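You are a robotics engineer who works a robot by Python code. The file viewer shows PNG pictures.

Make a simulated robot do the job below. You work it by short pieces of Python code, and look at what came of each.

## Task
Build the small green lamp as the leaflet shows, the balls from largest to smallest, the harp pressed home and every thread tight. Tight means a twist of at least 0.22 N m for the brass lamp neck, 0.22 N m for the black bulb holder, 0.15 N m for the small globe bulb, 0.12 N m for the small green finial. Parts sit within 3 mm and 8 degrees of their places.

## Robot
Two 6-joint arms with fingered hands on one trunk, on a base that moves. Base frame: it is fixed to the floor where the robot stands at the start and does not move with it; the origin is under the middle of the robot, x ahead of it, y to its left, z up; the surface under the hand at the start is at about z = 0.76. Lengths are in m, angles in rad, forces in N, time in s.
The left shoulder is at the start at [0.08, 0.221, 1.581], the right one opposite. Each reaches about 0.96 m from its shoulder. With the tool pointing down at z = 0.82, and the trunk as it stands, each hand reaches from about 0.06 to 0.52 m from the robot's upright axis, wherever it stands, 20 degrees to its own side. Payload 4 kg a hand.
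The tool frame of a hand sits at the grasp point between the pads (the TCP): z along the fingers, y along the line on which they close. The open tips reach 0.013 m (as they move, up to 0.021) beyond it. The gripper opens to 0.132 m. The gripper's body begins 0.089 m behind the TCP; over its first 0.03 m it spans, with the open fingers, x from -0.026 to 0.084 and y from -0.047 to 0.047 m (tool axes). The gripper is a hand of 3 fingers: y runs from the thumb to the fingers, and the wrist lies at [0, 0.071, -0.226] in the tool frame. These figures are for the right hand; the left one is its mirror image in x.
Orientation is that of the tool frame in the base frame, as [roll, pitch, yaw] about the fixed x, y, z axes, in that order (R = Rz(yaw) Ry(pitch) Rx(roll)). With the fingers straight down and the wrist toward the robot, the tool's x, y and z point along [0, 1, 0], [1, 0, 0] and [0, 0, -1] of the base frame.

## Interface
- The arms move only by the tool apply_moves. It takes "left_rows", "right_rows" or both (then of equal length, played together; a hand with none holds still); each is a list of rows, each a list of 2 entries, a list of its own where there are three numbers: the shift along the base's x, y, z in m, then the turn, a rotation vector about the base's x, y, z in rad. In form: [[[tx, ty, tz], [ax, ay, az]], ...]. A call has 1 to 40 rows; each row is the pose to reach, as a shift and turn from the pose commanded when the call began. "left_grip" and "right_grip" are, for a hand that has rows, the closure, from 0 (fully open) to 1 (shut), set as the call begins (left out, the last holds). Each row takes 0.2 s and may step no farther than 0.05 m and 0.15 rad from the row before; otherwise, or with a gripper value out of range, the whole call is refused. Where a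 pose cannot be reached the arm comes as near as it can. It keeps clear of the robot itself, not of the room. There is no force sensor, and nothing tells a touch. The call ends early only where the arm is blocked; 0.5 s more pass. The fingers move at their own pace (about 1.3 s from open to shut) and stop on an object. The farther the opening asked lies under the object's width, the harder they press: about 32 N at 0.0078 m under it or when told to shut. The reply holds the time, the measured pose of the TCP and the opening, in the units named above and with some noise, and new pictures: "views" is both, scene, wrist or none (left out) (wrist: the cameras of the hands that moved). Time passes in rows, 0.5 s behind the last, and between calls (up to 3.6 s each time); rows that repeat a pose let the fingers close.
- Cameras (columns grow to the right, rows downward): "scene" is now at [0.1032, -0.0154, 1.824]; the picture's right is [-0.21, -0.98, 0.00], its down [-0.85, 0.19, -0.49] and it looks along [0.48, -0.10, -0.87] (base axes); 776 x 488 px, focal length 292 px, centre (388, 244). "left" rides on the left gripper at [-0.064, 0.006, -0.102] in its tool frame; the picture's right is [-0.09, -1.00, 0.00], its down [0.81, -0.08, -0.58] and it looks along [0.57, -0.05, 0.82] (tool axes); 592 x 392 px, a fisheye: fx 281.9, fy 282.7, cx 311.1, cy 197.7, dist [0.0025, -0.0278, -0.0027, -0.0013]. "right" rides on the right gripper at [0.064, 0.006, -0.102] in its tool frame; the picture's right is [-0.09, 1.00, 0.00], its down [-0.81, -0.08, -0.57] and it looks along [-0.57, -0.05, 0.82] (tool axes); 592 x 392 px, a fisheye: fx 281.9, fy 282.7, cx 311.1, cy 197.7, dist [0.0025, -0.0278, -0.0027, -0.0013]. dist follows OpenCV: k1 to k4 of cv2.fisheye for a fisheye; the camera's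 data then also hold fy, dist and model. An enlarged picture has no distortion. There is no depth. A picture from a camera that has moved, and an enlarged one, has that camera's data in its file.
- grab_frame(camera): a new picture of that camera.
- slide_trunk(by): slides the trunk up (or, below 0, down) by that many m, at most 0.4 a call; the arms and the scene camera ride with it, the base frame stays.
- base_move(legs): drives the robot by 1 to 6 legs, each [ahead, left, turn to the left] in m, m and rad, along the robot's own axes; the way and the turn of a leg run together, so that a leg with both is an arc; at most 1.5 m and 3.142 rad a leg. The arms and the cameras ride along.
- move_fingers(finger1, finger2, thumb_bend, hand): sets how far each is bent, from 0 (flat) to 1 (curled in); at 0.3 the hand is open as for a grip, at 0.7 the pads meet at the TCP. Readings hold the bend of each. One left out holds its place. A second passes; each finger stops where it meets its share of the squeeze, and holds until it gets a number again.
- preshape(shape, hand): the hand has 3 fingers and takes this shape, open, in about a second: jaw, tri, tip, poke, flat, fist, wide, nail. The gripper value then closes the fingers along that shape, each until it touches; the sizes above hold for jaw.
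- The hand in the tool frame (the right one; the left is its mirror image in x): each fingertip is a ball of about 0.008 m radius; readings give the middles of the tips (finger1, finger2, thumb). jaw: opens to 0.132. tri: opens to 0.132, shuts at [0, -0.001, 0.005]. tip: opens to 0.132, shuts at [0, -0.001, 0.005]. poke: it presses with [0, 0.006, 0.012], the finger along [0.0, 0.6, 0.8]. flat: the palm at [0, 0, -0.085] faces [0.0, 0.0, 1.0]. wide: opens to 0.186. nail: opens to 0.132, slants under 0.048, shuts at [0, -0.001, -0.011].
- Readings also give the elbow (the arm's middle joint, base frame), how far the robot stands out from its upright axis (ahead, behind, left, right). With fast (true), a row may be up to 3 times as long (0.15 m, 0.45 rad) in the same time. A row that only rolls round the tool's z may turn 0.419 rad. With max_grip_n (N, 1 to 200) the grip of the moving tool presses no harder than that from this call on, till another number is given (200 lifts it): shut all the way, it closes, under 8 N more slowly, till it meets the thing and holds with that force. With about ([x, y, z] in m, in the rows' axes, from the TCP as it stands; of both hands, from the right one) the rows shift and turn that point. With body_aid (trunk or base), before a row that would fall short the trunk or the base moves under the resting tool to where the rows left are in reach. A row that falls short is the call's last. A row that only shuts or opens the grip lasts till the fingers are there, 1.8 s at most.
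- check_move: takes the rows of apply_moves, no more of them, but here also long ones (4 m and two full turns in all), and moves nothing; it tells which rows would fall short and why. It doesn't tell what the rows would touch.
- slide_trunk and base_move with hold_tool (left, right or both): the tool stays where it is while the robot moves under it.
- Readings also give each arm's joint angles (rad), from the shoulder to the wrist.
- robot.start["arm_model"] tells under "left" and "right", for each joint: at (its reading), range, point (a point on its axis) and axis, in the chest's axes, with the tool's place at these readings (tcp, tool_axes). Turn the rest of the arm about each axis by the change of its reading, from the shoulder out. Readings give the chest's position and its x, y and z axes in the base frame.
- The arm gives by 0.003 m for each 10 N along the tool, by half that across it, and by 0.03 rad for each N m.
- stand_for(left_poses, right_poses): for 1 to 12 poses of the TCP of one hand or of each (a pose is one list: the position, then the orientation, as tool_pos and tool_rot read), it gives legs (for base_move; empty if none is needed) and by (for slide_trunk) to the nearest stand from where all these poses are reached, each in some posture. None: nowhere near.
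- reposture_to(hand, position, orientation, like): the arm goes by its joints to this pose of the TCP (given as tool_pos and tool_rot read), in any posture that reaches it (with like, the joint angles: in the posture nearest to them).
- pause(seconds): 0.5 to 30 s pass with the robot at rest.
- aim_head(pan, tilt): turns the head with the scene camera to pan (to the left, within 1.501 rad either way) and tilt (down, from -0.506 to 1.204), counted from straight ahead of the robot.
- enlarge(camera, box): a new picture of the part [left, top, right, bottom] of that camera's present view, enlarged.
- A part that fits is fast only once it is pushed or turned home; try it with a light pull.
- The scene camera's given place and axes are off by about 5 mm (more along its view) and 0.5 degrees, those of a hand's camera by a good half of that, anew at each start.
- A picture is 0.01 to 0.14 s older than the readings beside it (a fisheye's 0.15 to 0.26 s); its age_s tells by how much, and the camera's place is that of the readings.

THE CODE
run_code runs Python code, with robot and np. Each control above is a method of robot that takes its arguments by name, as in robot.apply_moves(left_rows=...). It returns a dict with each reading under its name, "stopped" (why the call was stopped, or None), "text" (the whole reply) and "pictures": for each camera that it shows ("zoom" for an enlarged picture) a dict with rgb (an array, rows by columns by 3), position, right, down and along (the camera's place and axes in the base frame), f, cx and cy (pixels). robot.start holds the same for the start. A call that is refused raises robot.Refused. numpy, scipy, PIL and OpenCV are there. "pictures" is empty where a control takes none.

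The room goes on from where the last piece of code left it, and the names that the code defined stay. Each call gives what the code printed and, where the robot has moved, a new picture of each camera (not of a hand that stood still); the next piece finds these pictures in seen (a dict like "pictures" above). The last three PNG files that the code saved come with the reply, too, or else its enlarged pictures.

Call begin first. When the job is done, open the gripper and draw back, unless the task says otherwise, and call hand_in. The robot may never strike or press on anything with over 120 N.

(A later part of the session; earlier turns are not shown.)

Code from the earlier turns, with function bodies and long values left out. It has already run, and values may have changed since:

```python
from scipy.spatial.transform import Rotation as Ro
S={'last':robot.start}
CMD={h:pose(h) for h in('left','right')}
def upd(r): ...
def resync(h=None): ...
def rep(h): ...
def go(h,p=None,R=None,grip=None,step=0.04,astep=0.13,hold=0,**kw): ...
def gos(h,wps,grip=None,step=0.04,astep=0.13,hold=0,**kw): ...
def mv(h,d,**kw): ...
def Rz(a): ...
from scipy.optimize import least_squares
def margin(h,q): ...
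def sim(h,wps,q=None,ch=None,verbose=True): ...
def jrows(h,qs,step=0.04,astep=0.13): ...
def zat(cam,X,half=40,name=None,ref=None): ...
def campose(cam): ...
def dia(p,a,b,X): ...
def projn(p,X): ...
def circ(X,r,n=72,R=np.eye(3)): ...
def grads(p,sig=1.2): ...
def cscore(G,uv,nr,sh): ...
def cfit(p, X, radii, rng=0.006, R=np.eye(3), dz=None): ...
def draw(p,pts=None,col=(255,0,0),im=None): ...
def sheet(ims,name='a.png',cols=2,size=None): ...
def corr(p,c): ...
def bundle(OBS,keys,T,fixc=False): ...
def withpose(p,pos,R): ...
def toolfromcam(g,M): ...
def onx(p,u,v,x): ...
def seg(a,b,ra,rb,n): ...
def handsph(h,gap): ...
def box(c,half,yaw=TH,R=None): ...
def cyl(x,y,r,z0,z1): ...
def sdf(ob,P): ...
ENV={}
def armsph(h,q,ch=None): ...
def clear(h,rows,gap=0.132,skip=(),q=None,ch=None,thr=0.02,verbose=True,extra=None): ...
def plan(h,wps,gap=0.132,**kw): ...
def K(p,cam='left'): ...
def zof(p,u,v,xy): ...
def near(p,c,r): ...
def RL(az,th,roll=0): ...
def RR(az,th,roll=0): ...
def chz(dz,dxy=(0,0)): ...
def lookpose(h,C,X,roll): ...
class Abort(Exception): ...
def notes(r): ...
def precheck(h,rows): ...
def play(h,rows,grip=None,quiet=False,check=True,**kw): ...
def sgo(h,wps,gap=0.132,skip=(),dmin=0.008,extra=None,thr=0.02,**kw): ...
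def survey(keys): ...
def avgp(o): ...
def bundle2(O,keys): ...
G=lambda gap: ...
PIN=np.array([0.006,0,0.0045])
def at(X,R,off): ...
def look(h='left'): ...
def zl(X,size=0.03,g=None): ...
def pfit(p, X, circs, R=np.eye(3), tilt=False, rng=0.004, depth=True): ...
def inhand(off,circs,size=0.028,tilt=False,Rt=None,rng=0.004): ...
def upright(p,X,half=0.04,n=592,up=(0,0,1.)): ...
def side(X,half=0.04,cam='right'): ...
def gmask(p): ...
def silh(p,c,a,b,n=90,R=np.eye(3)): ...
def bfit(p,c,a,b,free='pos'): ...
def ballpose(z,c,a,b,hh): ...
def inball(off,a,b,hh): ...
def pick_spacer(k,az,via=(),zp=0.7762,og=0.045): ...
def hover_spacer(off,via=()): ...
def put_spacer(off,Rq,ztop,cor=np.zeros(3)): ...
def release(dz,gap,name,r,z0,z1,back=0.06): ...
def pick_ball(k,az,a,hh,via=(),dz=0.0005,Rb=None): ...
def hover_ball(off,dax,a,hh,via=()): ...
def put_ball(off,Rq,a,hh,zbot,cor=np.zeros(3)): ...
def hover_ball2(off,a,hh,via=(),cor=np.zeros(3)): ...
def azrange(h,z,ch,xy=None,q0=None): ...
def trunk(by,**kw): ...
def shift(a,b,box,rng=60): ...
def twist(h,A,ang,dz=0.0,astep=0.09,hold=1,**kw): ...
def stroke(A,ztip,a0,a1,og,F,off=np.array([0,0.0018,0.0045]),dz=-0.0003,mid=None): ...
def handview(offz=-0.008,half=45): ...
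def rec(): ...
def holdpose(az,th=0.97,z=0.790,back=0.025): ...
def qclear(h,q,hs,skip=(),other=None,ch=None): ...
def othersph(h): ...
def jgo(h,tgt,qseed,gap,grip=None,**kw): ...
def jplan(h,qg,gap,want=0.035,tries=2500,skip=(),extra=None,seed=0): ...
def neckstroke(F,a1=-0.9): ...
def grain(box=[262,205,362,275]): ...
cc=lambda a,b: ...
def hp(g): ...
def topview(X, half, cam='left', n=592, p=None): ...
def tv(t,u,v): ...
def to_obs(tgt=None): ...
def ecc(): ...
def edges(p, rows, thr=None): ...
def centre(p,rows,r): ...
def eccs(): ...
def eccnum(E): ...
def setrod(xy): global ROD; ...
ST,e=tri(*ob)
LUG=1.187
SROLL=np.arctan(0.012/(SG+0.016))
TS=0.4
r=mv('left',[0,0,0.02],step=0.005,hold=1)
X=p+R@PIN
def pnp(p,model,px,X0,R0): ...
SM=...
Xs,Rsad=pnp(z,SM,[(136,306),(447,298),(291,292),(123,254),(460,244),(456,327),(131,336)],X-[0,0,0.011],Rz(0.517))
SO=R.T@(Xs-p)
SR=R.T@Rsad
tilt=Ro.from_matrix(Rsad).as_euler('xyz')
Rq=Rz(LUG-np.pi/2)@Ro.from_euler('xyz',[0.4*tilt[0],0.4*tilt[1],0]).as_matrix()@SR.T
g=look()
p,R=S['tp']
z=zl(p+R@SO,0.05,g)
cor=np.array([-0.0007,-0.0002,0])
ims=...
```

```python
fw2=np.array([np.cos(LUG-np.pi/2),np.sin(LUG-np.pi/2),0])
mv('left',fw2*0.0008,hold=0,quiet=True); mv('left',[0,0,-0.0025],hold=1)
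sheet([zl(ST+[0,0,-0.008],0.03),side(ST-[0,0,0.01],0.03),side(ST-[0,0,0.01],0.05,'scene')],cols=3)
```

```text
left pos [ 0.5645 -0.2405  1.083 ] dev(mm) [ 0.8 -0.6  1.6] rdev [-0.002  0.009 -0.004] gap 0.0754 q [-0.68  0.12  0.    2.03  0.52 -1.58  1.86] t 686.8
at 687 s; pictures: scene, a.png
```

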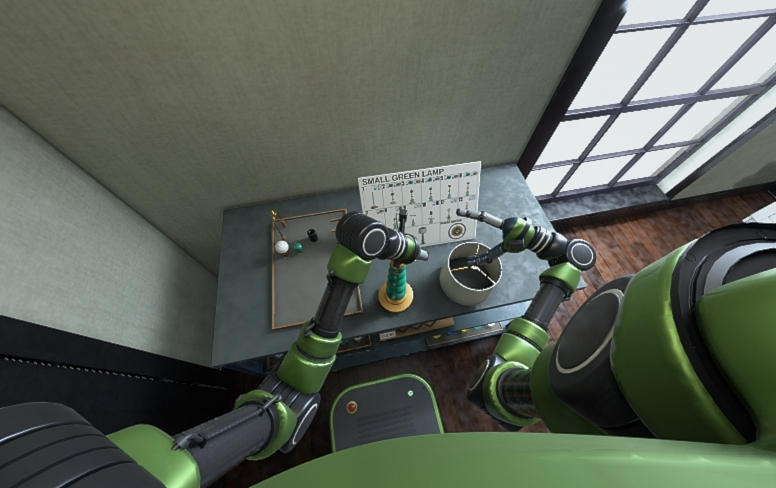

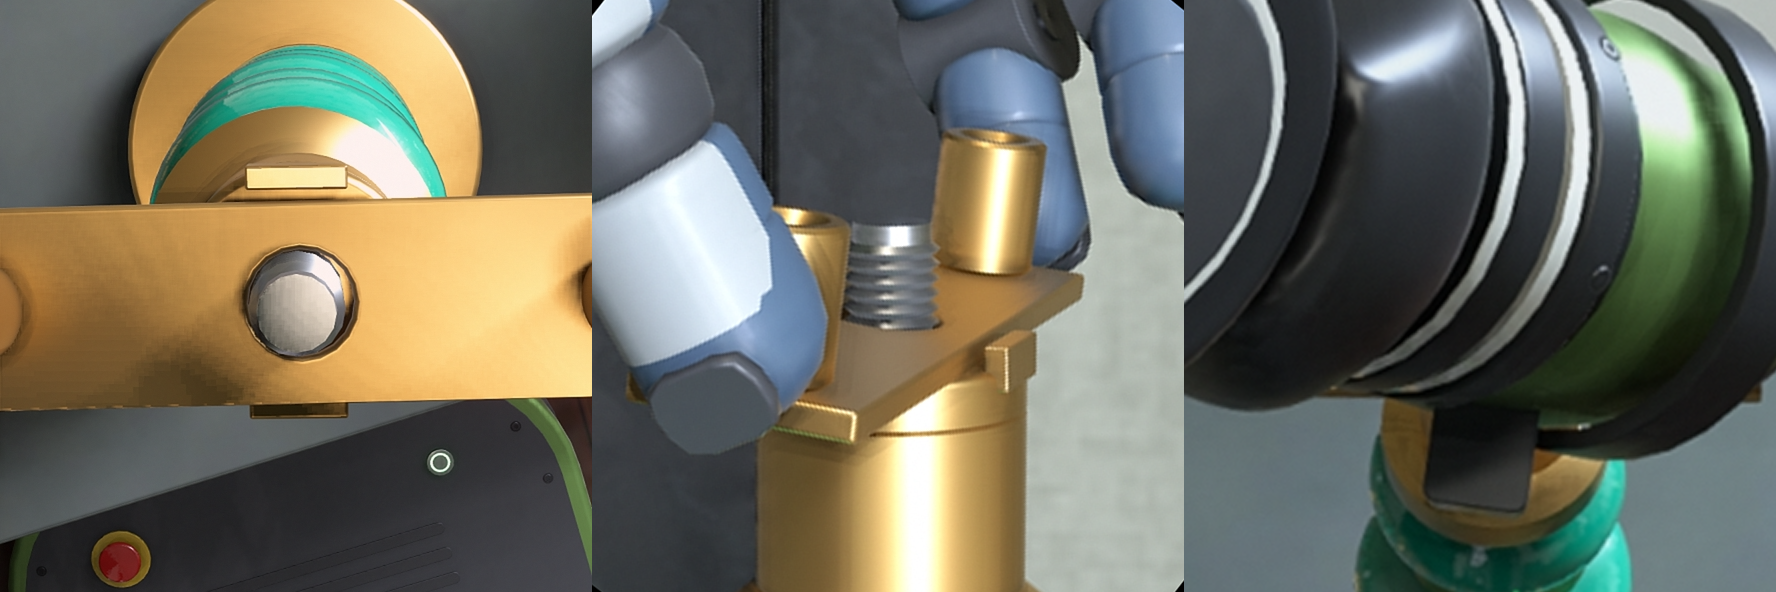

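```python
import inspect
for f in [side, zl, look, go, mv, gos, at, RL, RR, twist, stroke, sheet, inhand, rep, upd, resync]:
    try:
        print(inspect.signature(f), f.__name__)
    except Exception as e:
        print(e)
print(SO, SROLL, Rq, fw2)
print(CMD)
rep()
```

```text
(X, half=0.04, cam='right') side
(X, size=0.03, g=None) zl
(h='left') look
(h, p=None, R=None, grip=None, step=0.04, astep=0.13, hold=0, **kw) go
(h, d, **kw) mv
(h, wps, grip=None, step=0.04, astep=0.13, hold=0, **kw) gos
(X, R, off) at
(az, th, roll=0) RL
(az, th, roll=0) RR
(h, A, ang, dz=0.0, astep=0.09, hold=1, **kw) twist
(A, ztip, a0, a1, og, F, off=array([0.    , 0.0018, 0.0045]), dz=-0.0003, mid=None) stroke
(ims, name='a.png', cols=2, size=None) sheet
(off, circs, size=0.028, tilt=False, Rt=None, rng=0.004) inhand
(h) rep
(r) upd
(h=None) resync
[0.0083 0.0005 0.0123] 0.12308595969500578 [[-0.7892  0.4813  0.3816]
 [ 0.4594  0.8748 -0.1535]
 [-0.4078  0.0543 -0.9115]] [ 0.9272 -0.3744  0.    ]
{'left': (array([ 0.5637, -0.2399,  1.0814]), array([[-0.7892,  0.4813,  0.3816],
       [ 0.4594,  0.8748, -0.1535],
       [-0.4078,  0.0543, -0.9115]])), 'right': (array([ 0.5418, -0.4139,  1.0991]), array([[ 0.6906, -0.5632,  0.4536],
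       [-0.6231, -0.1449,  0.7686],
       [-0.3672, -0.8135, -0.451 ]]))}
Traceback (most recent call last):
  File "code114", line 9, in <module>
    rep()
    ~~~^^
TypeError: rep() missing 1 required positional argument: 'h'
at 687 s; pictures: none, as the robot has not moved
```

```python
X=np.array([0.562,-0.2371,1.072])
a=side(X,0.025); b=zl(X,0.03); c=side(X,0.045,'scene')
sheet([a,b,c],'a.png',2,700); rep('left')
```

```text
left pos [ 0.5645 -0.2405  1.083 ] dev(mm) [ 0.8 -0.6  1.6] rdev [-0.002  0.009 -0.004] gap 0.0754 q [-0.68  0.12  0.    2.03  0.52 -1.58  1.86] t 686.8
at 687 s; pictures: a.png
```

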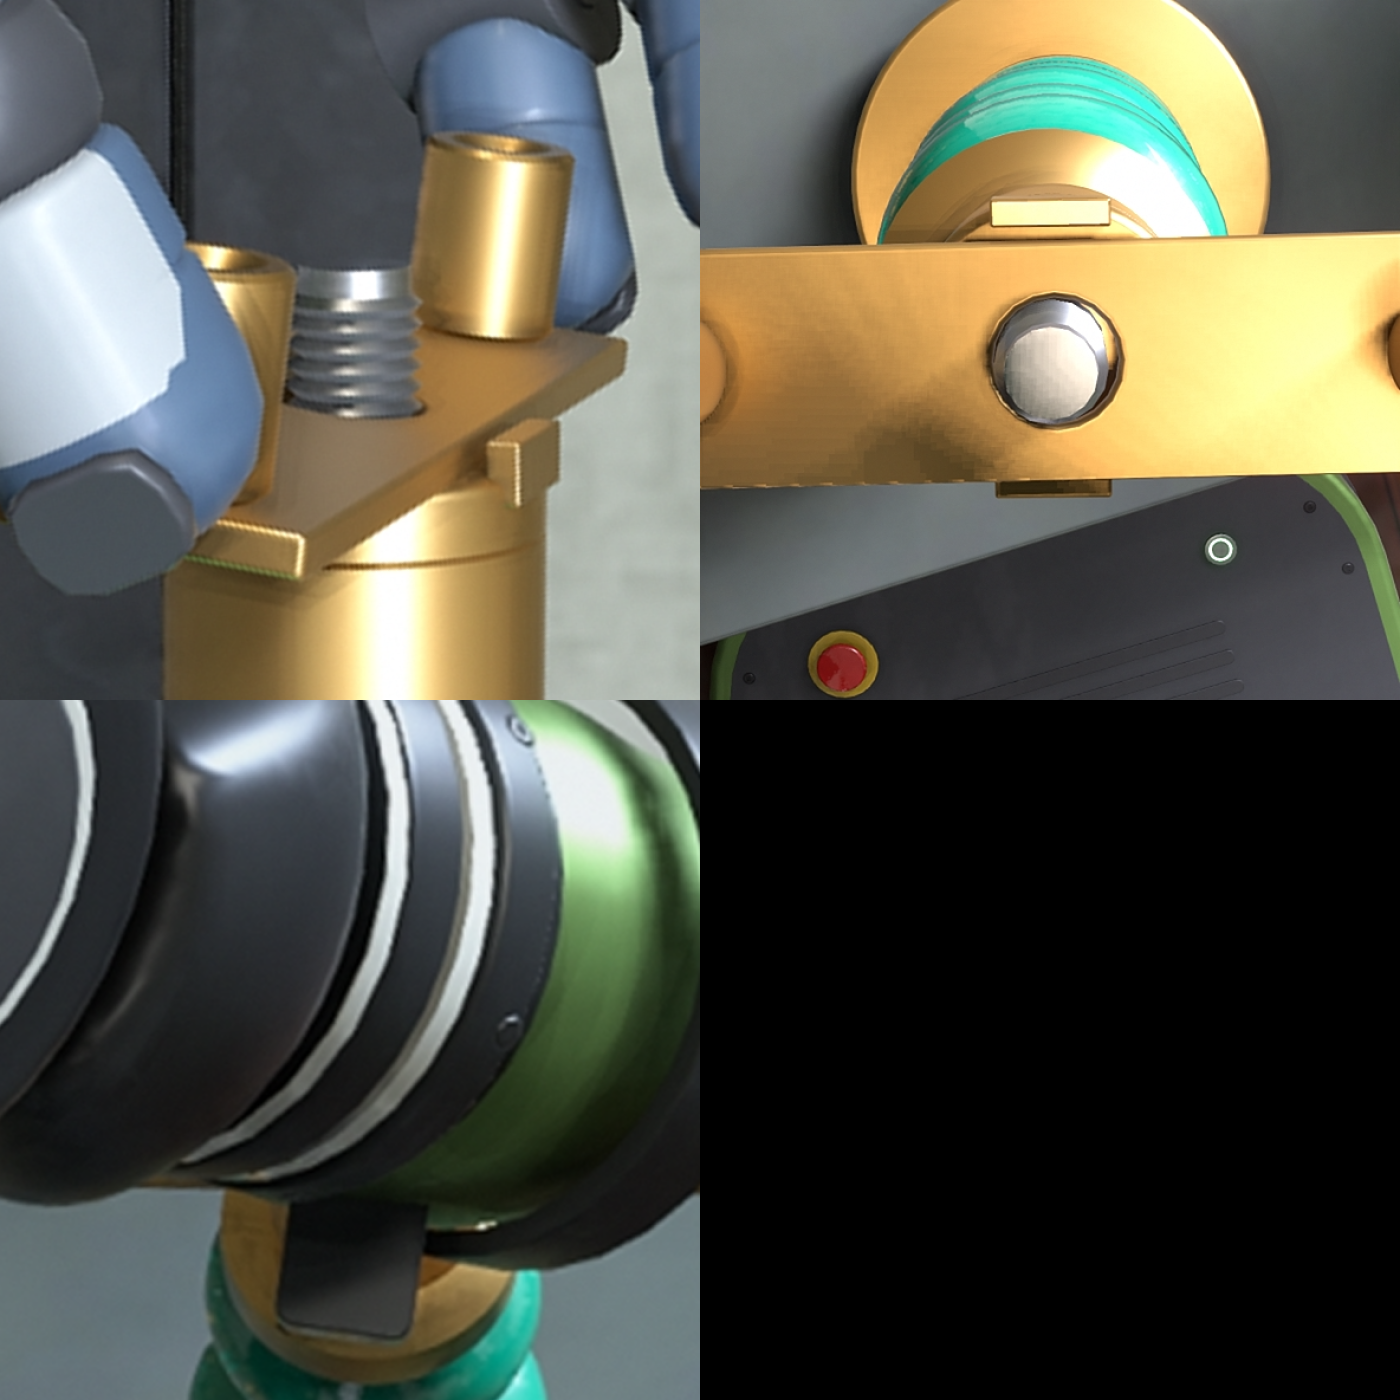

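```python
lg=np.array([np.cos(LUG),np.sin(LUG),0])
mv('left',[0,0,0.0045],hold=2)
a=side(X,0.025); b=zl(X,0.03)
sheet([a,b],'a.png',2,700)
```

```text
left pos [ 0.5633 -0.2409  1.086 ] dev(mm) [-0.4 -1.   0.1] rdev [-0.002  0.002 -0.004] gap 0.0754 q [-0.69  0.12  0.    2.04  0.52 -1.59  1.86] t 687.8
at 688 s; pictures: scene, left, a.png
```

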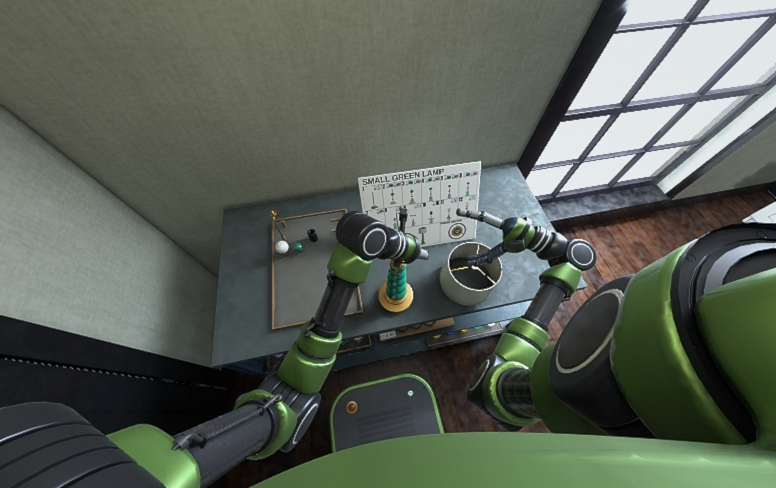

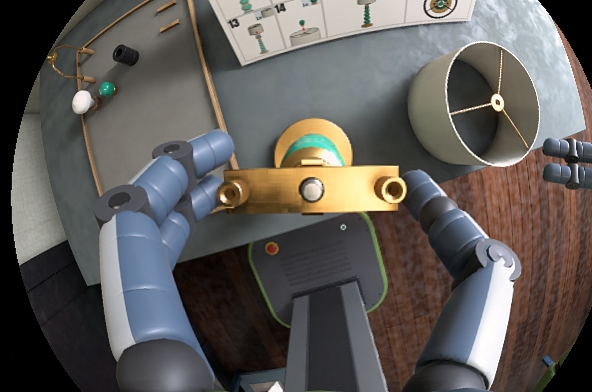

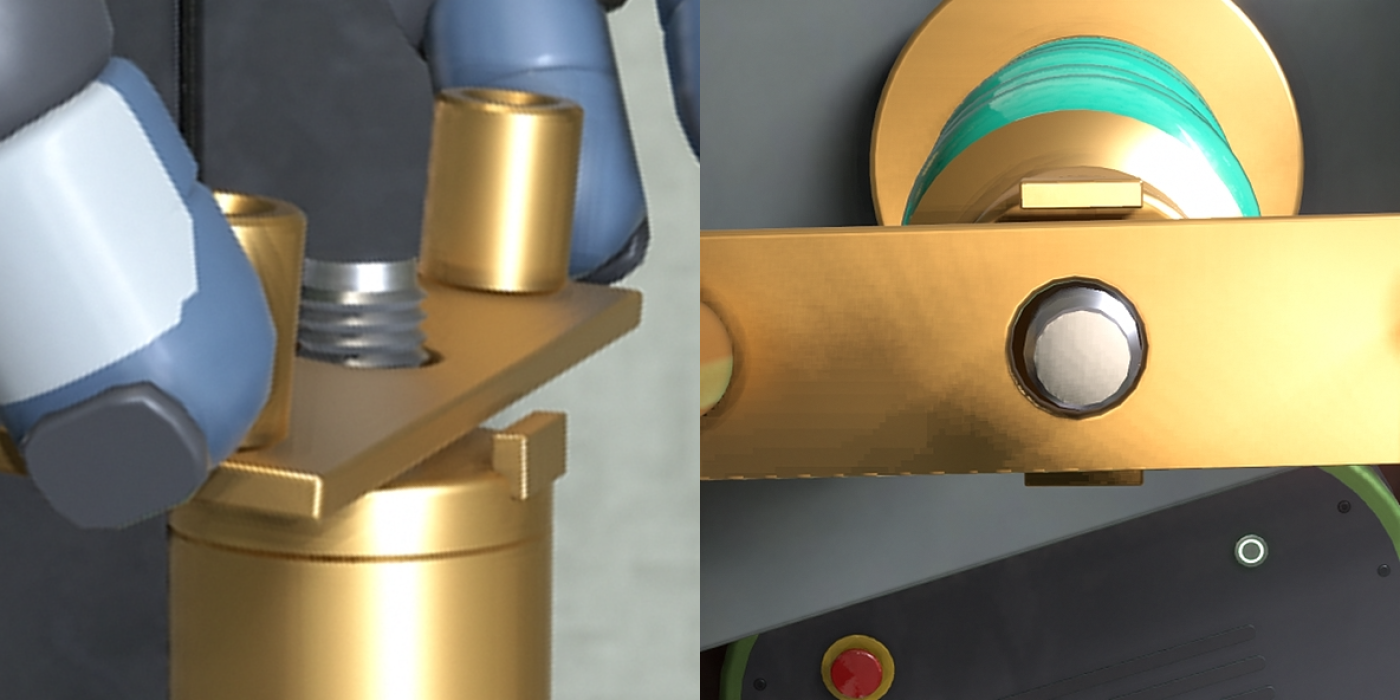

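```python
p,R=CMD['left']; H=p+R@SO
Q=Rz(-0.02)
go('left',*at(H+fw2*0.0010-lg*0.0003,Q@R,SO),hold=2)
a=side(X,0.025); b=zl(X,0.018)
sheet([a,b],'a.png',2,700)
```

```text
left pos [ 0.5637 -0.2411  1.0861] dev(mm) [-0.8 -0.5  0.2] rdev [-0.     0.003 -0.   ] gap 0.0754 q [-0.68  0.13  0.    2.04  0.53 -1.6   1.84] t 688.4
at 688 s; pictures: scene, a.png
```

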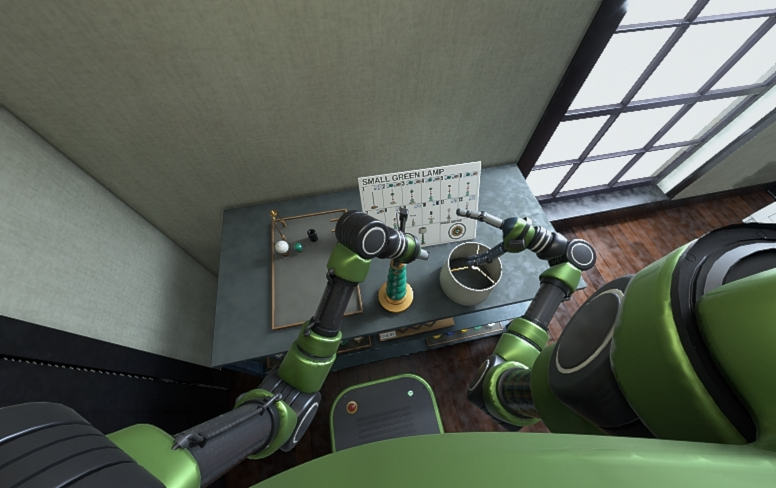

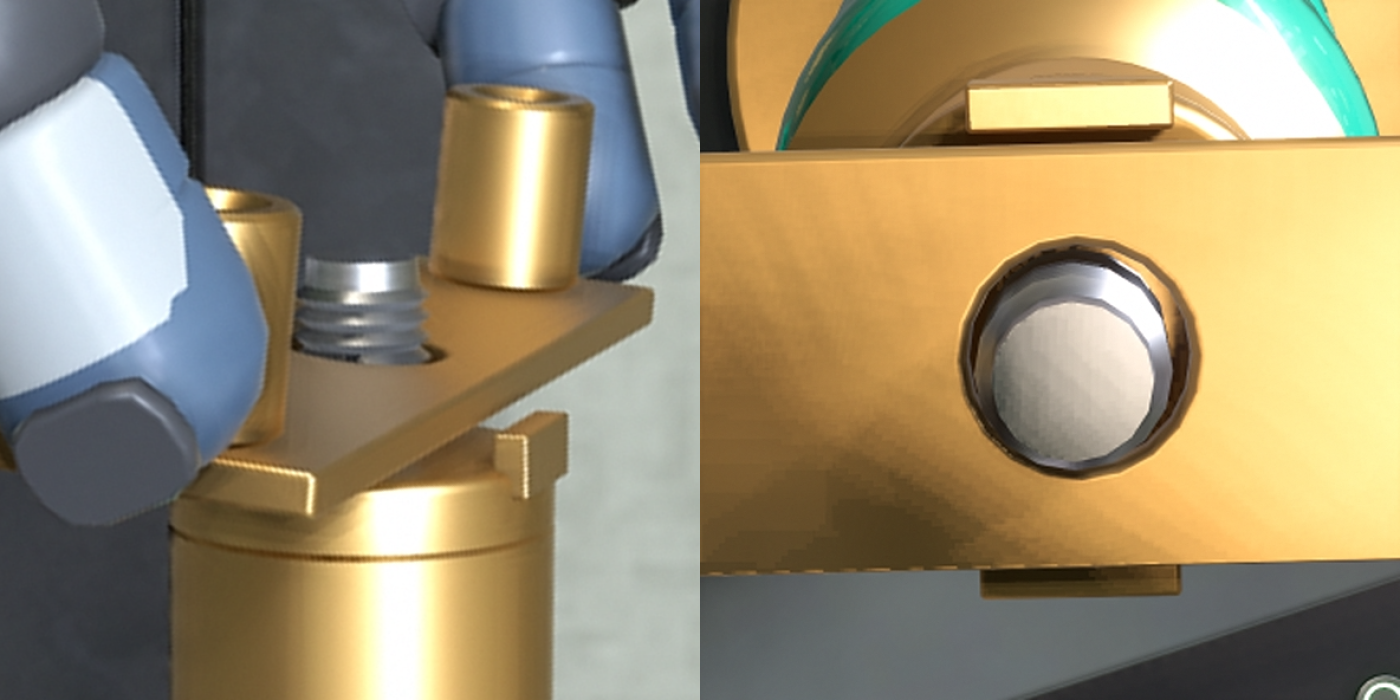

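```python
mv('left',fw2*0.0005+lg*0.0003,hold=1)
mv('left',[0,0,-0.002],hold=1)
a=side(X,0.025); b=zl(X,0.018)
mv('left',[0,0,-0.002],hold=2)
c=side(X,0.025); d=zl(X,0.018)
sheet([a,b,c,d],'a.png',2,700)
```

```text
left pos [ 0.5656 -0.2404  1.0856] dev(mm) [ 0.6  0.1 -0.3] rdev [-0.002  0.006 -0.002] gap 0.0754 q [-0.68  0.13  0.    2.03  0.53 -1.6   1.84] t 688.9
left pos [ 0.5641 -0.2403  1.0846] dev(mm) [-0.9  0.2  0.7] rdev [-0.002  0.004  0.002] gap 0.0754 q [-0.68  0.13  0.    2.03  0.53 -1.59  1.84] t 689.7
left pos [ 0.5648 -0.2402  1.0836] dev(mm) [-0.2  0.3  1.7] rdev [-0.002  0.006 -0.   ] gap 0.0754 q [-0.68  0.12  0.    2.03  0.53 -1.59  1.84] t 690.5
at 690 s; pictures: scene, left, a.png
```

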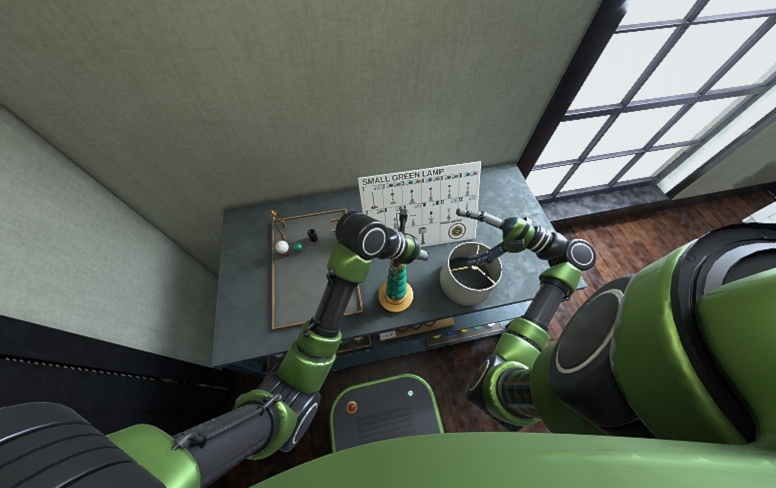

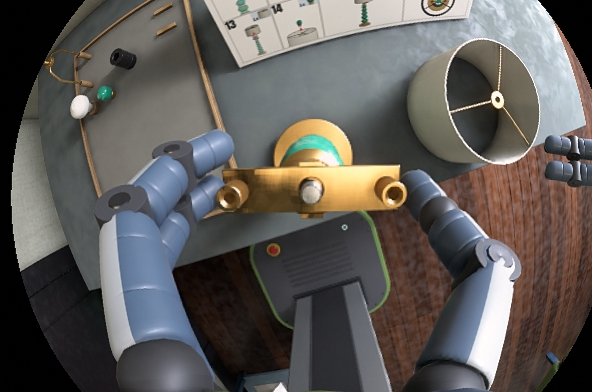

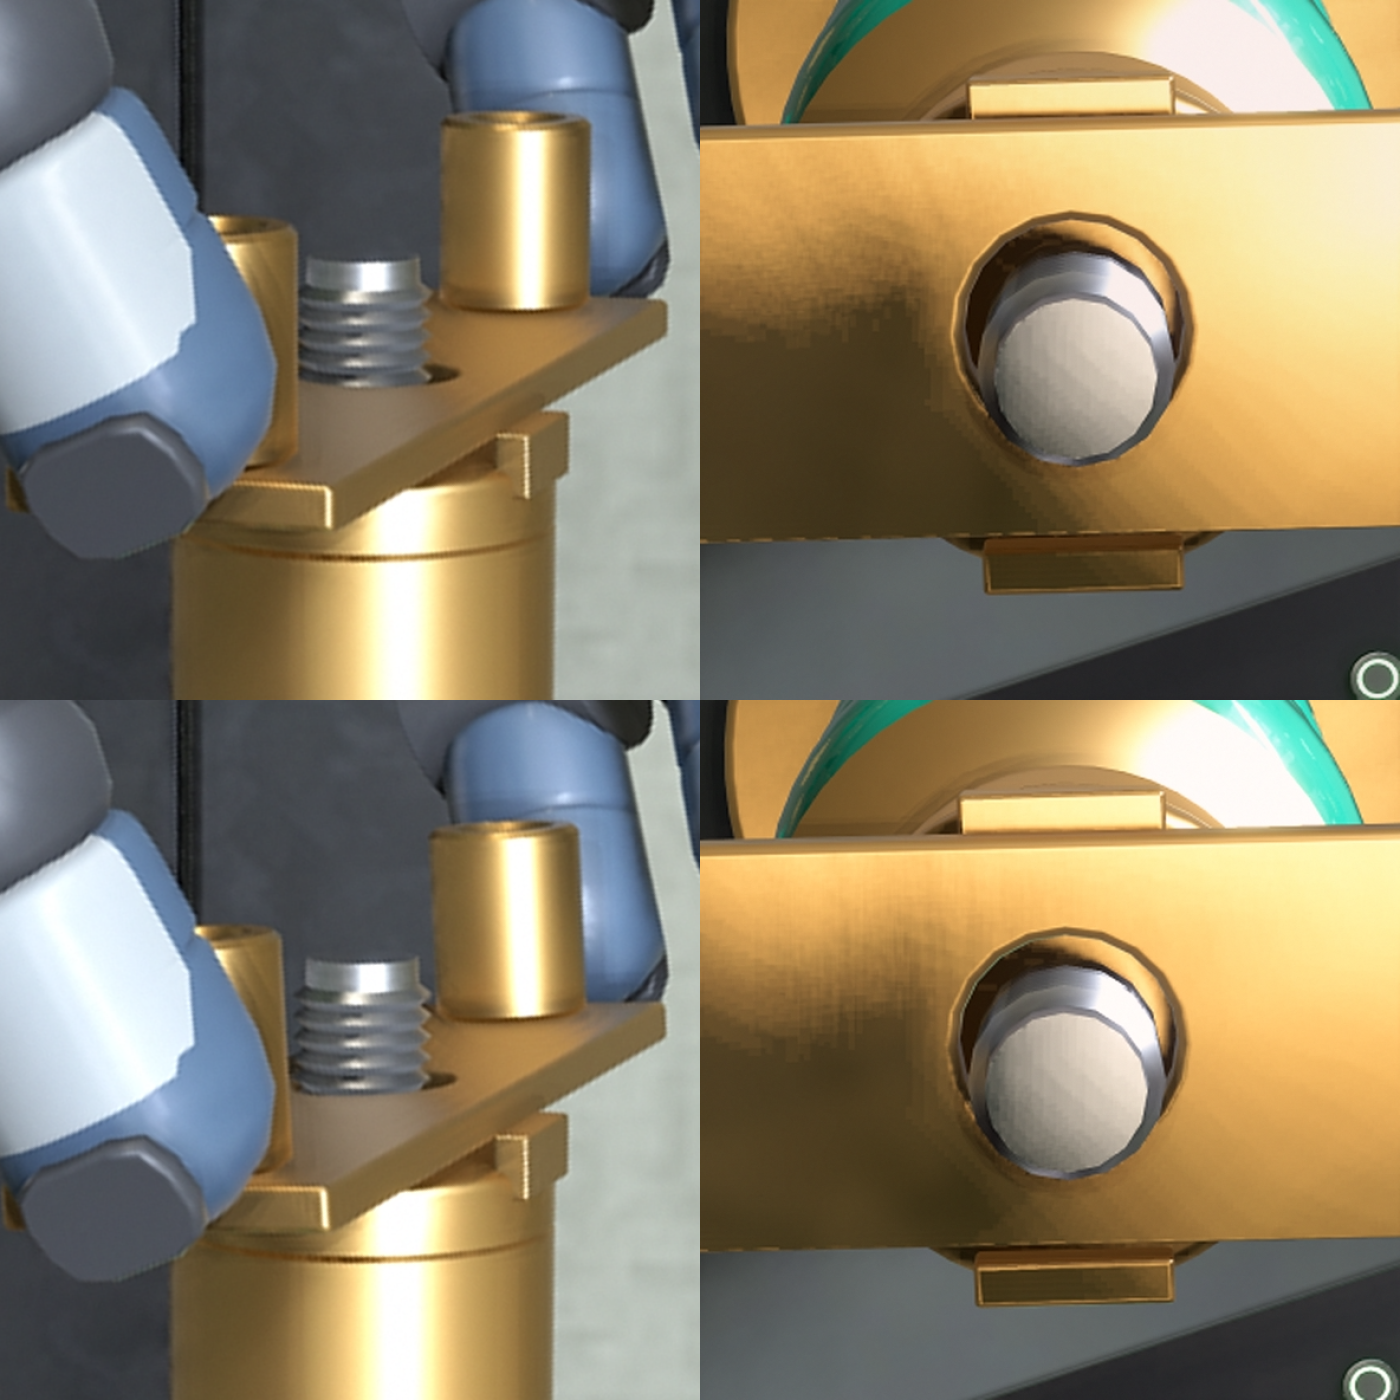

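```python
mv('left',[0,0,0.0024],hold=1)
a=side(X,0.025); b=zl(X,0.018)
mv('left',-fw2*0.0005,hold=2)
c=side(X,0.025); d=zl(X,0.018)
sheet([a,b,c,d],'a.png',2,700)
```

```text
left pos [ 0.5643 -0.2407  1.085 ] dev(mm) [-0.7 -0.2  0.7] rdev [ 0.001  0.004 -0.002] gap 0.0754 q [-0.68  0.13  0.    2.03  0.53 -1.59  1.84] t 691.1
left pos [ 0.5639 -0.2405  1.0853] dev(mm) [-0.7 -0.1  1. ] rdev [-0.001  0.004  0.   ] gap 0.0754 q [-0.68  0.13  0.    2.03  0.53 -1.59  1.84] t 691.7
at 692 s; pictures: scene, a.png
```

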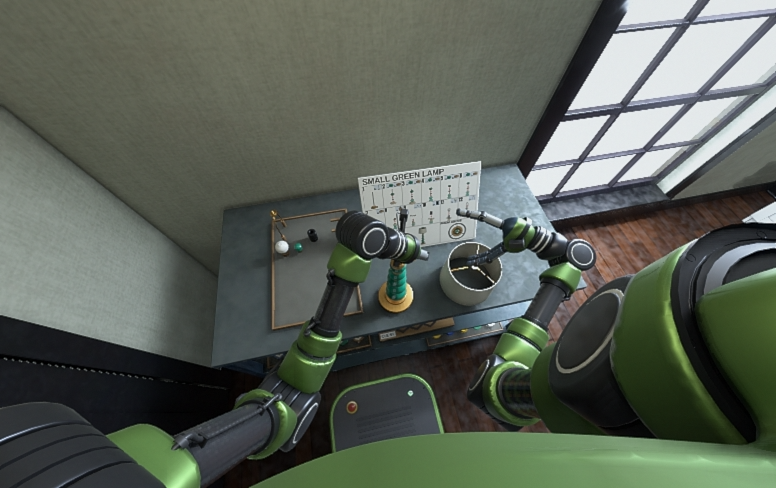

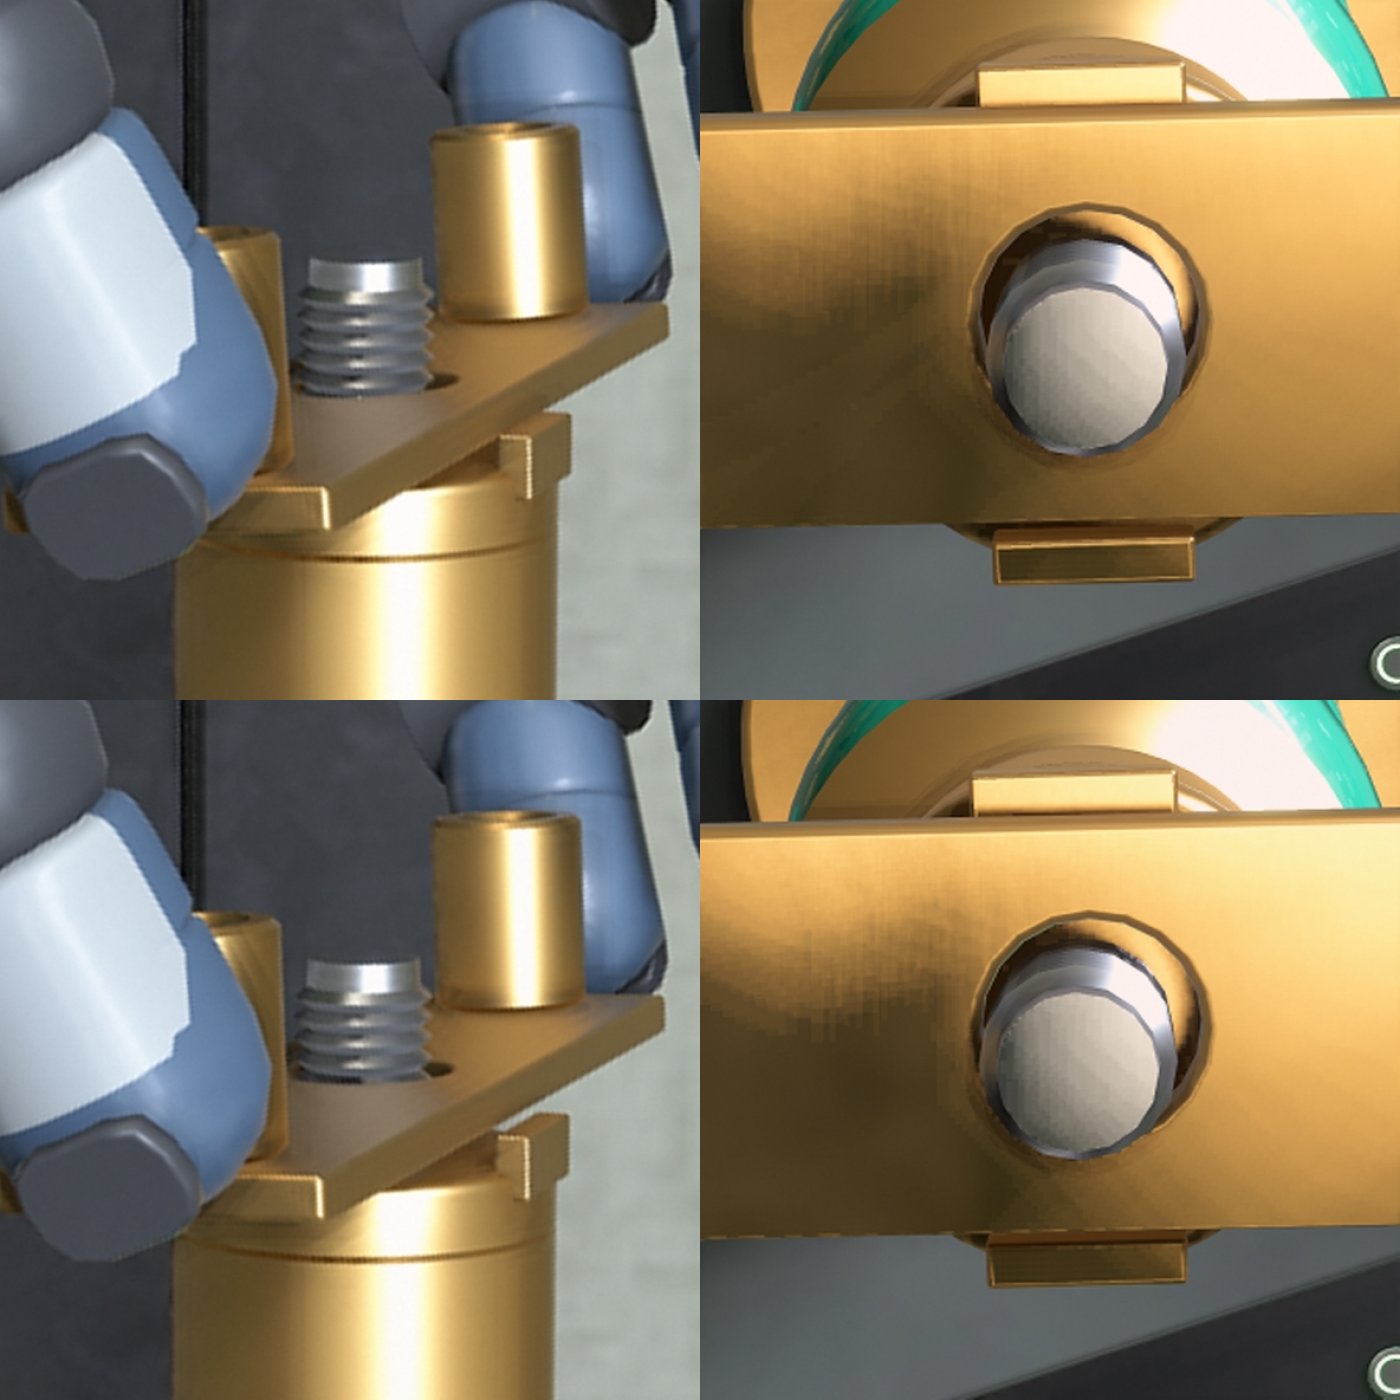

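```python
mv('left',-fw2*0.0008+lg*0.0002,hold=2)
c=side(X,0.025); d=zl(X,0.018)
sheet([c,d],'a.png',2,700)
```

```text
left pos [ 0.5632 -0.2409  1.085 ] dev(mm) [-0.7 -1.   0.7] rdev [-0.001  0.004  0.   ] gap 0.0754 q [-0.68  0.12  0.    2.03  0.53 -1.59  1.84] t 692.4
at 692 s; pictures: scene, a.png
```

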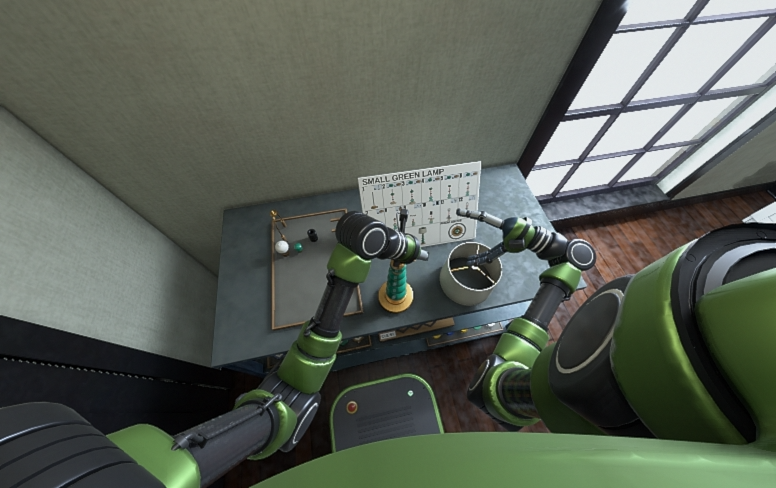

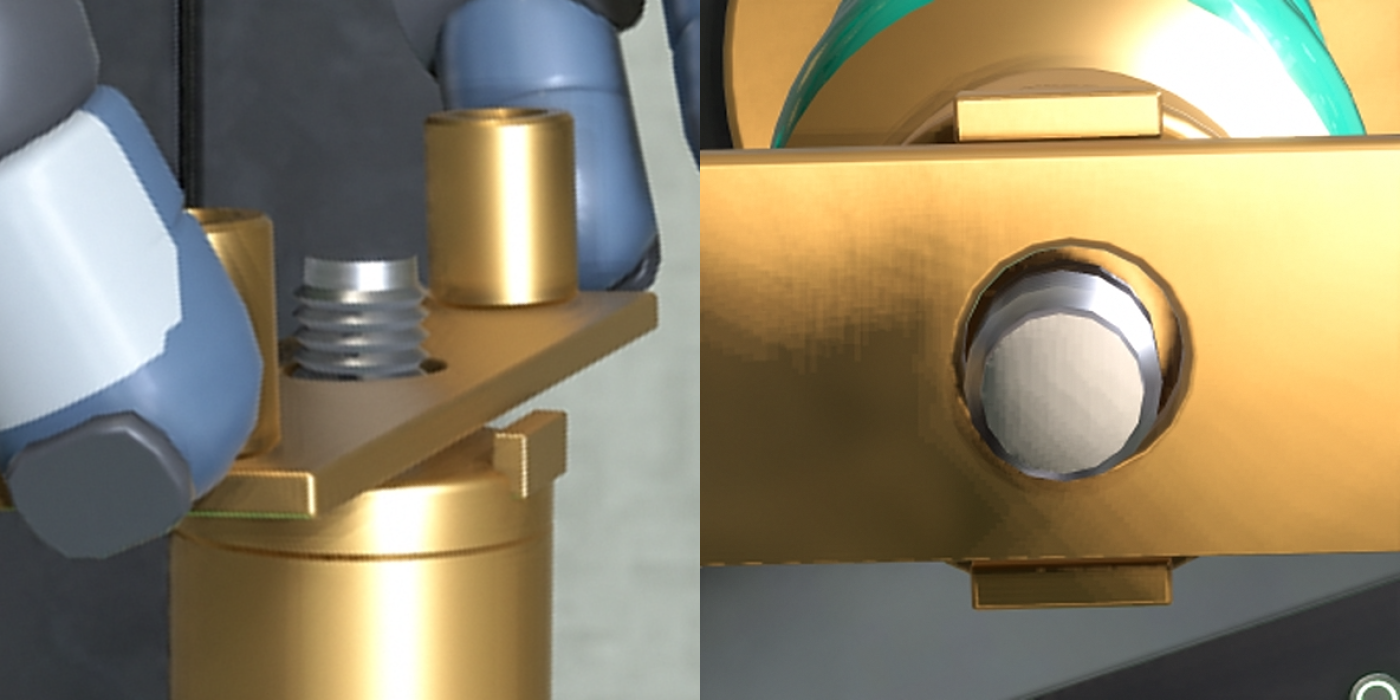

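```python
mv('left',-fw2*0.0004+lg*0.0004,hold=1)
mv('left',[0,0,-0.0018],hold=2)
c=side(X,0.025); d=zl(X,0.018)
sheet([c,d],'a.png',2,700)
```

```text
left pos [ 0.5627 -0.2406  1.0851] dev(mm) [-1.  -1.2  0.8] rdev [-0.001  0.004  0.   ] gap 0.0754 q [-0.68  0.12  0.    2.04  0.53 -1.59  1.84] t 693.0
left pos [ 0.5639 -0.241   1.0832] dev(mm) [ 0.2 -1.6  0.7] rdev [-0.003  0.003  0.002] gap 0.0754 q [-0.68  0.12  0.    2.03  0.53 -1.59  1.84] t 693.6
at 694 s; pictures: scene, a.png
```

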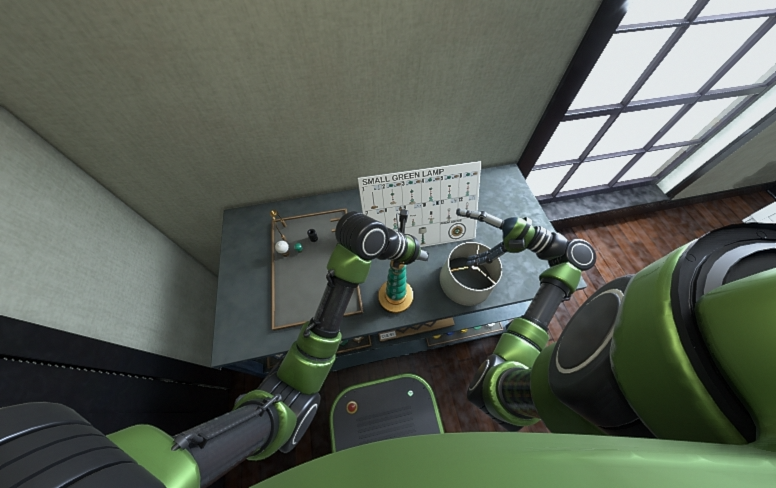

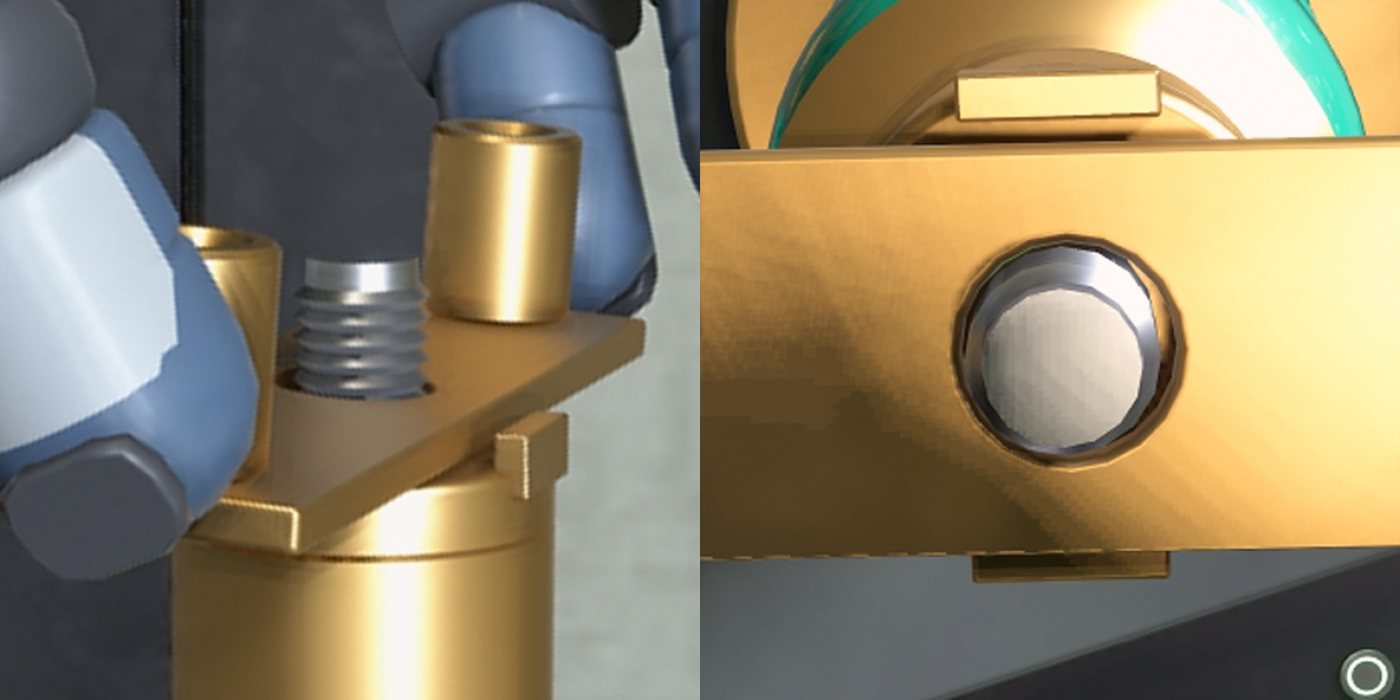

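```python
mv('left',fw2*0.0010+lg*0.0002,hold=2)
a=side(X,0.025); b=zl(X,0.018)
mv('left',fw2*0.0007,hold=2)
c=side(X,0.025); d=zl(X,0.018)
sheet([a,b,c,d],'a.png',2,700)
```

```text
left pos [ 0.5642 -0.2409  1.0833] dev(mm) [-0.5 -1.4  0.8] rdev [-0.002  0.005  0.001] gap 0.0754 q [-0.68  0.12  0.    2.03  0.53 -1.59  1.84] t 694.3
left pos [ 0.5651 -0.2412  1.082 ] dev(mm) [-0.2 -1.4 -0.5] rdev [-0.002  0.005  0.001] gap 0.0754 q [-0.68  0.12  0.    2.03  0.53 -1.59  1.84] t 695.0
at 695 s; pictures: scene, a.png
```

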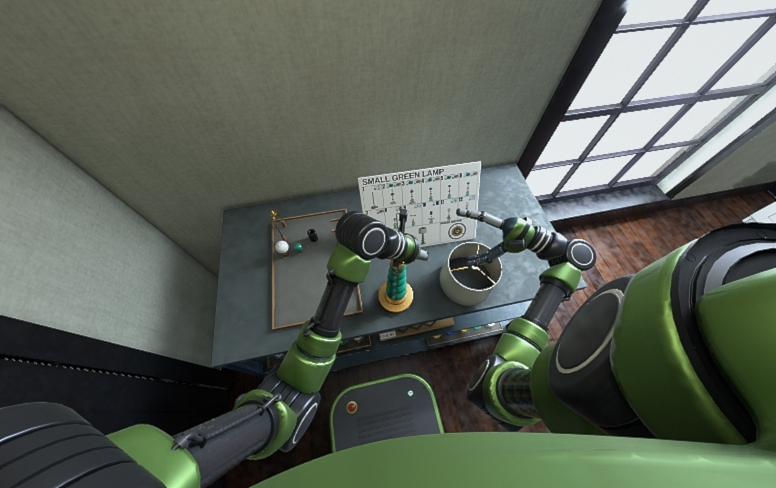

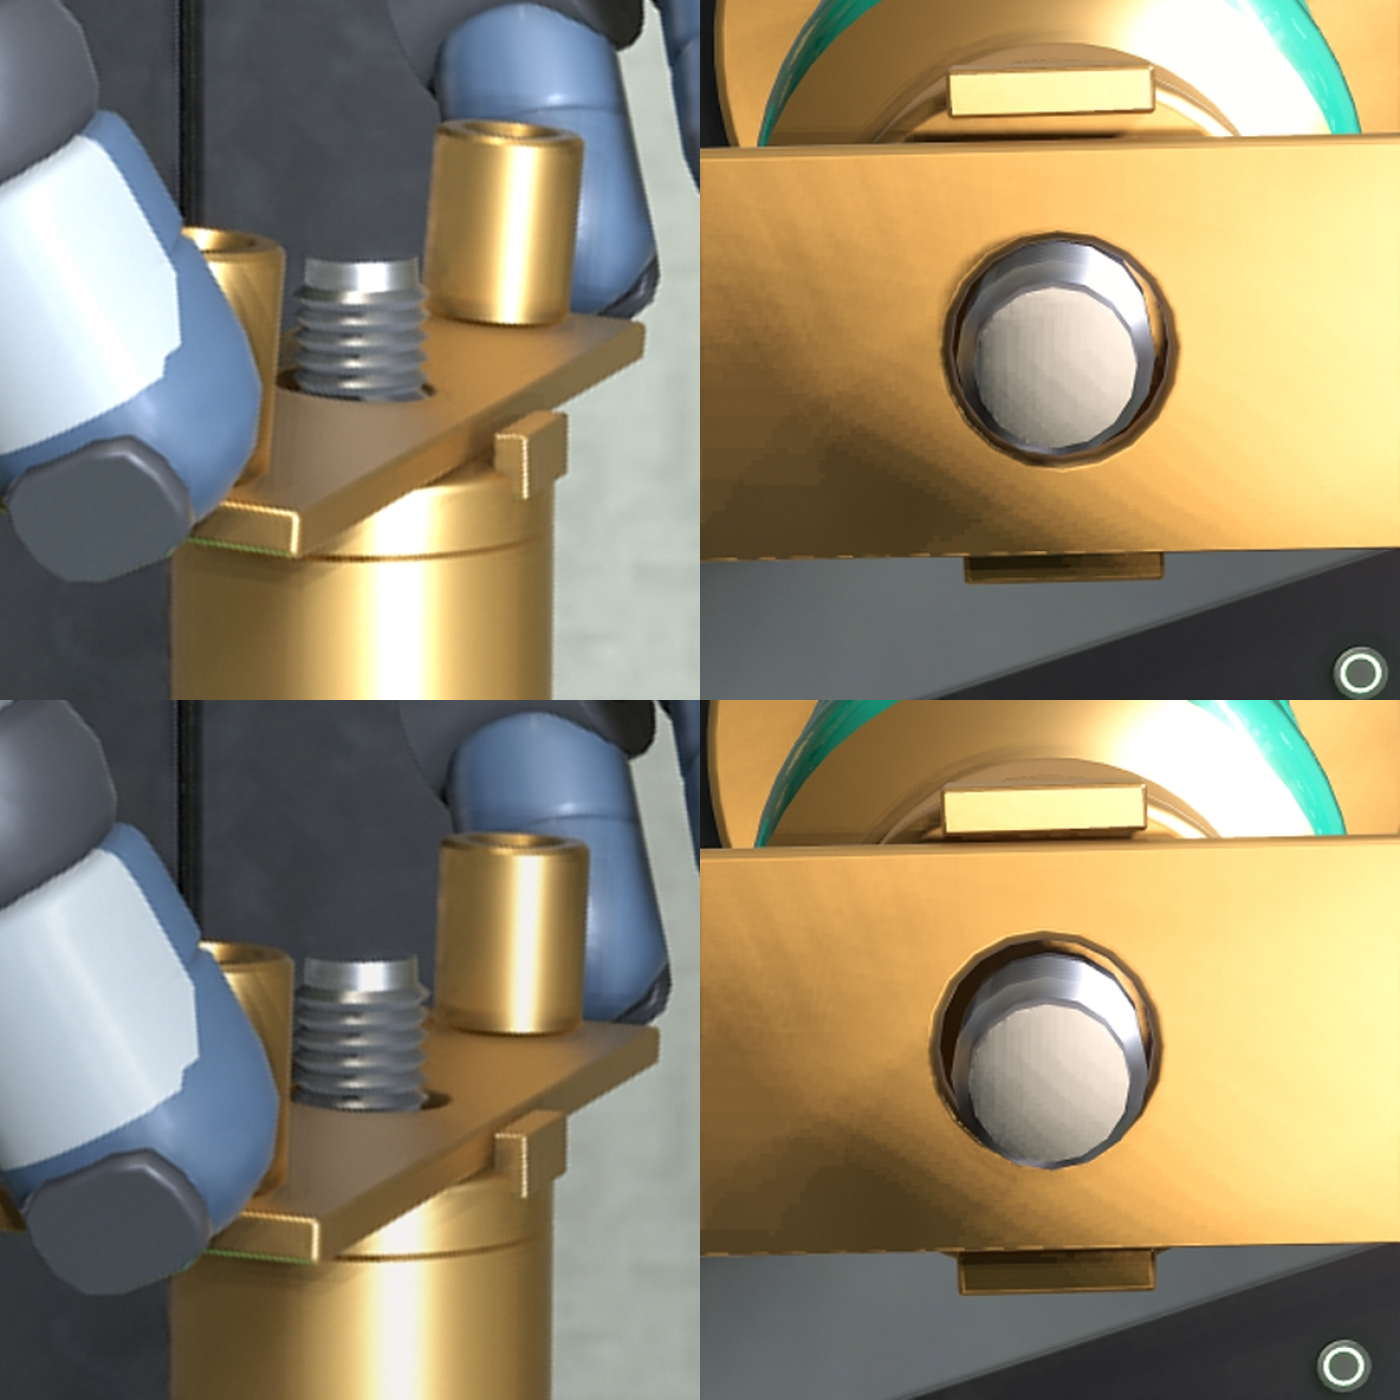

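```python
mv('left',[0,0,-0.0012],hold=2)
a=side(X,0.025); b=zl(X,0.018)
mv('left',[0,0,-0.0012],hold=2)
c=side(X,0.025); d=zl(X,0.018)
sheet([a,b,c,d],'a.png',2,700)
```

```text
left pos [ 0.5648 -0.2403  1.0815] dev(mm) [-0.5 -0.5  0.2] rdev [-0.002  0.005  0.001] gap 0.0754 q [-0.68  0.12  0.    2.02  0.53 -1.59  1.83] t 695.7
left pos [ 0.5653 -0.2409  1.0807] dev(mm) [-0.  -1.1  0.6] rdev [-0.     0.003 -0.001] gap 0.0754 q [-0.68  0.12  0.    2.02  0.53 -1.58  1.83] t 696.4
at 696 s; pictures: scene, a.png
```

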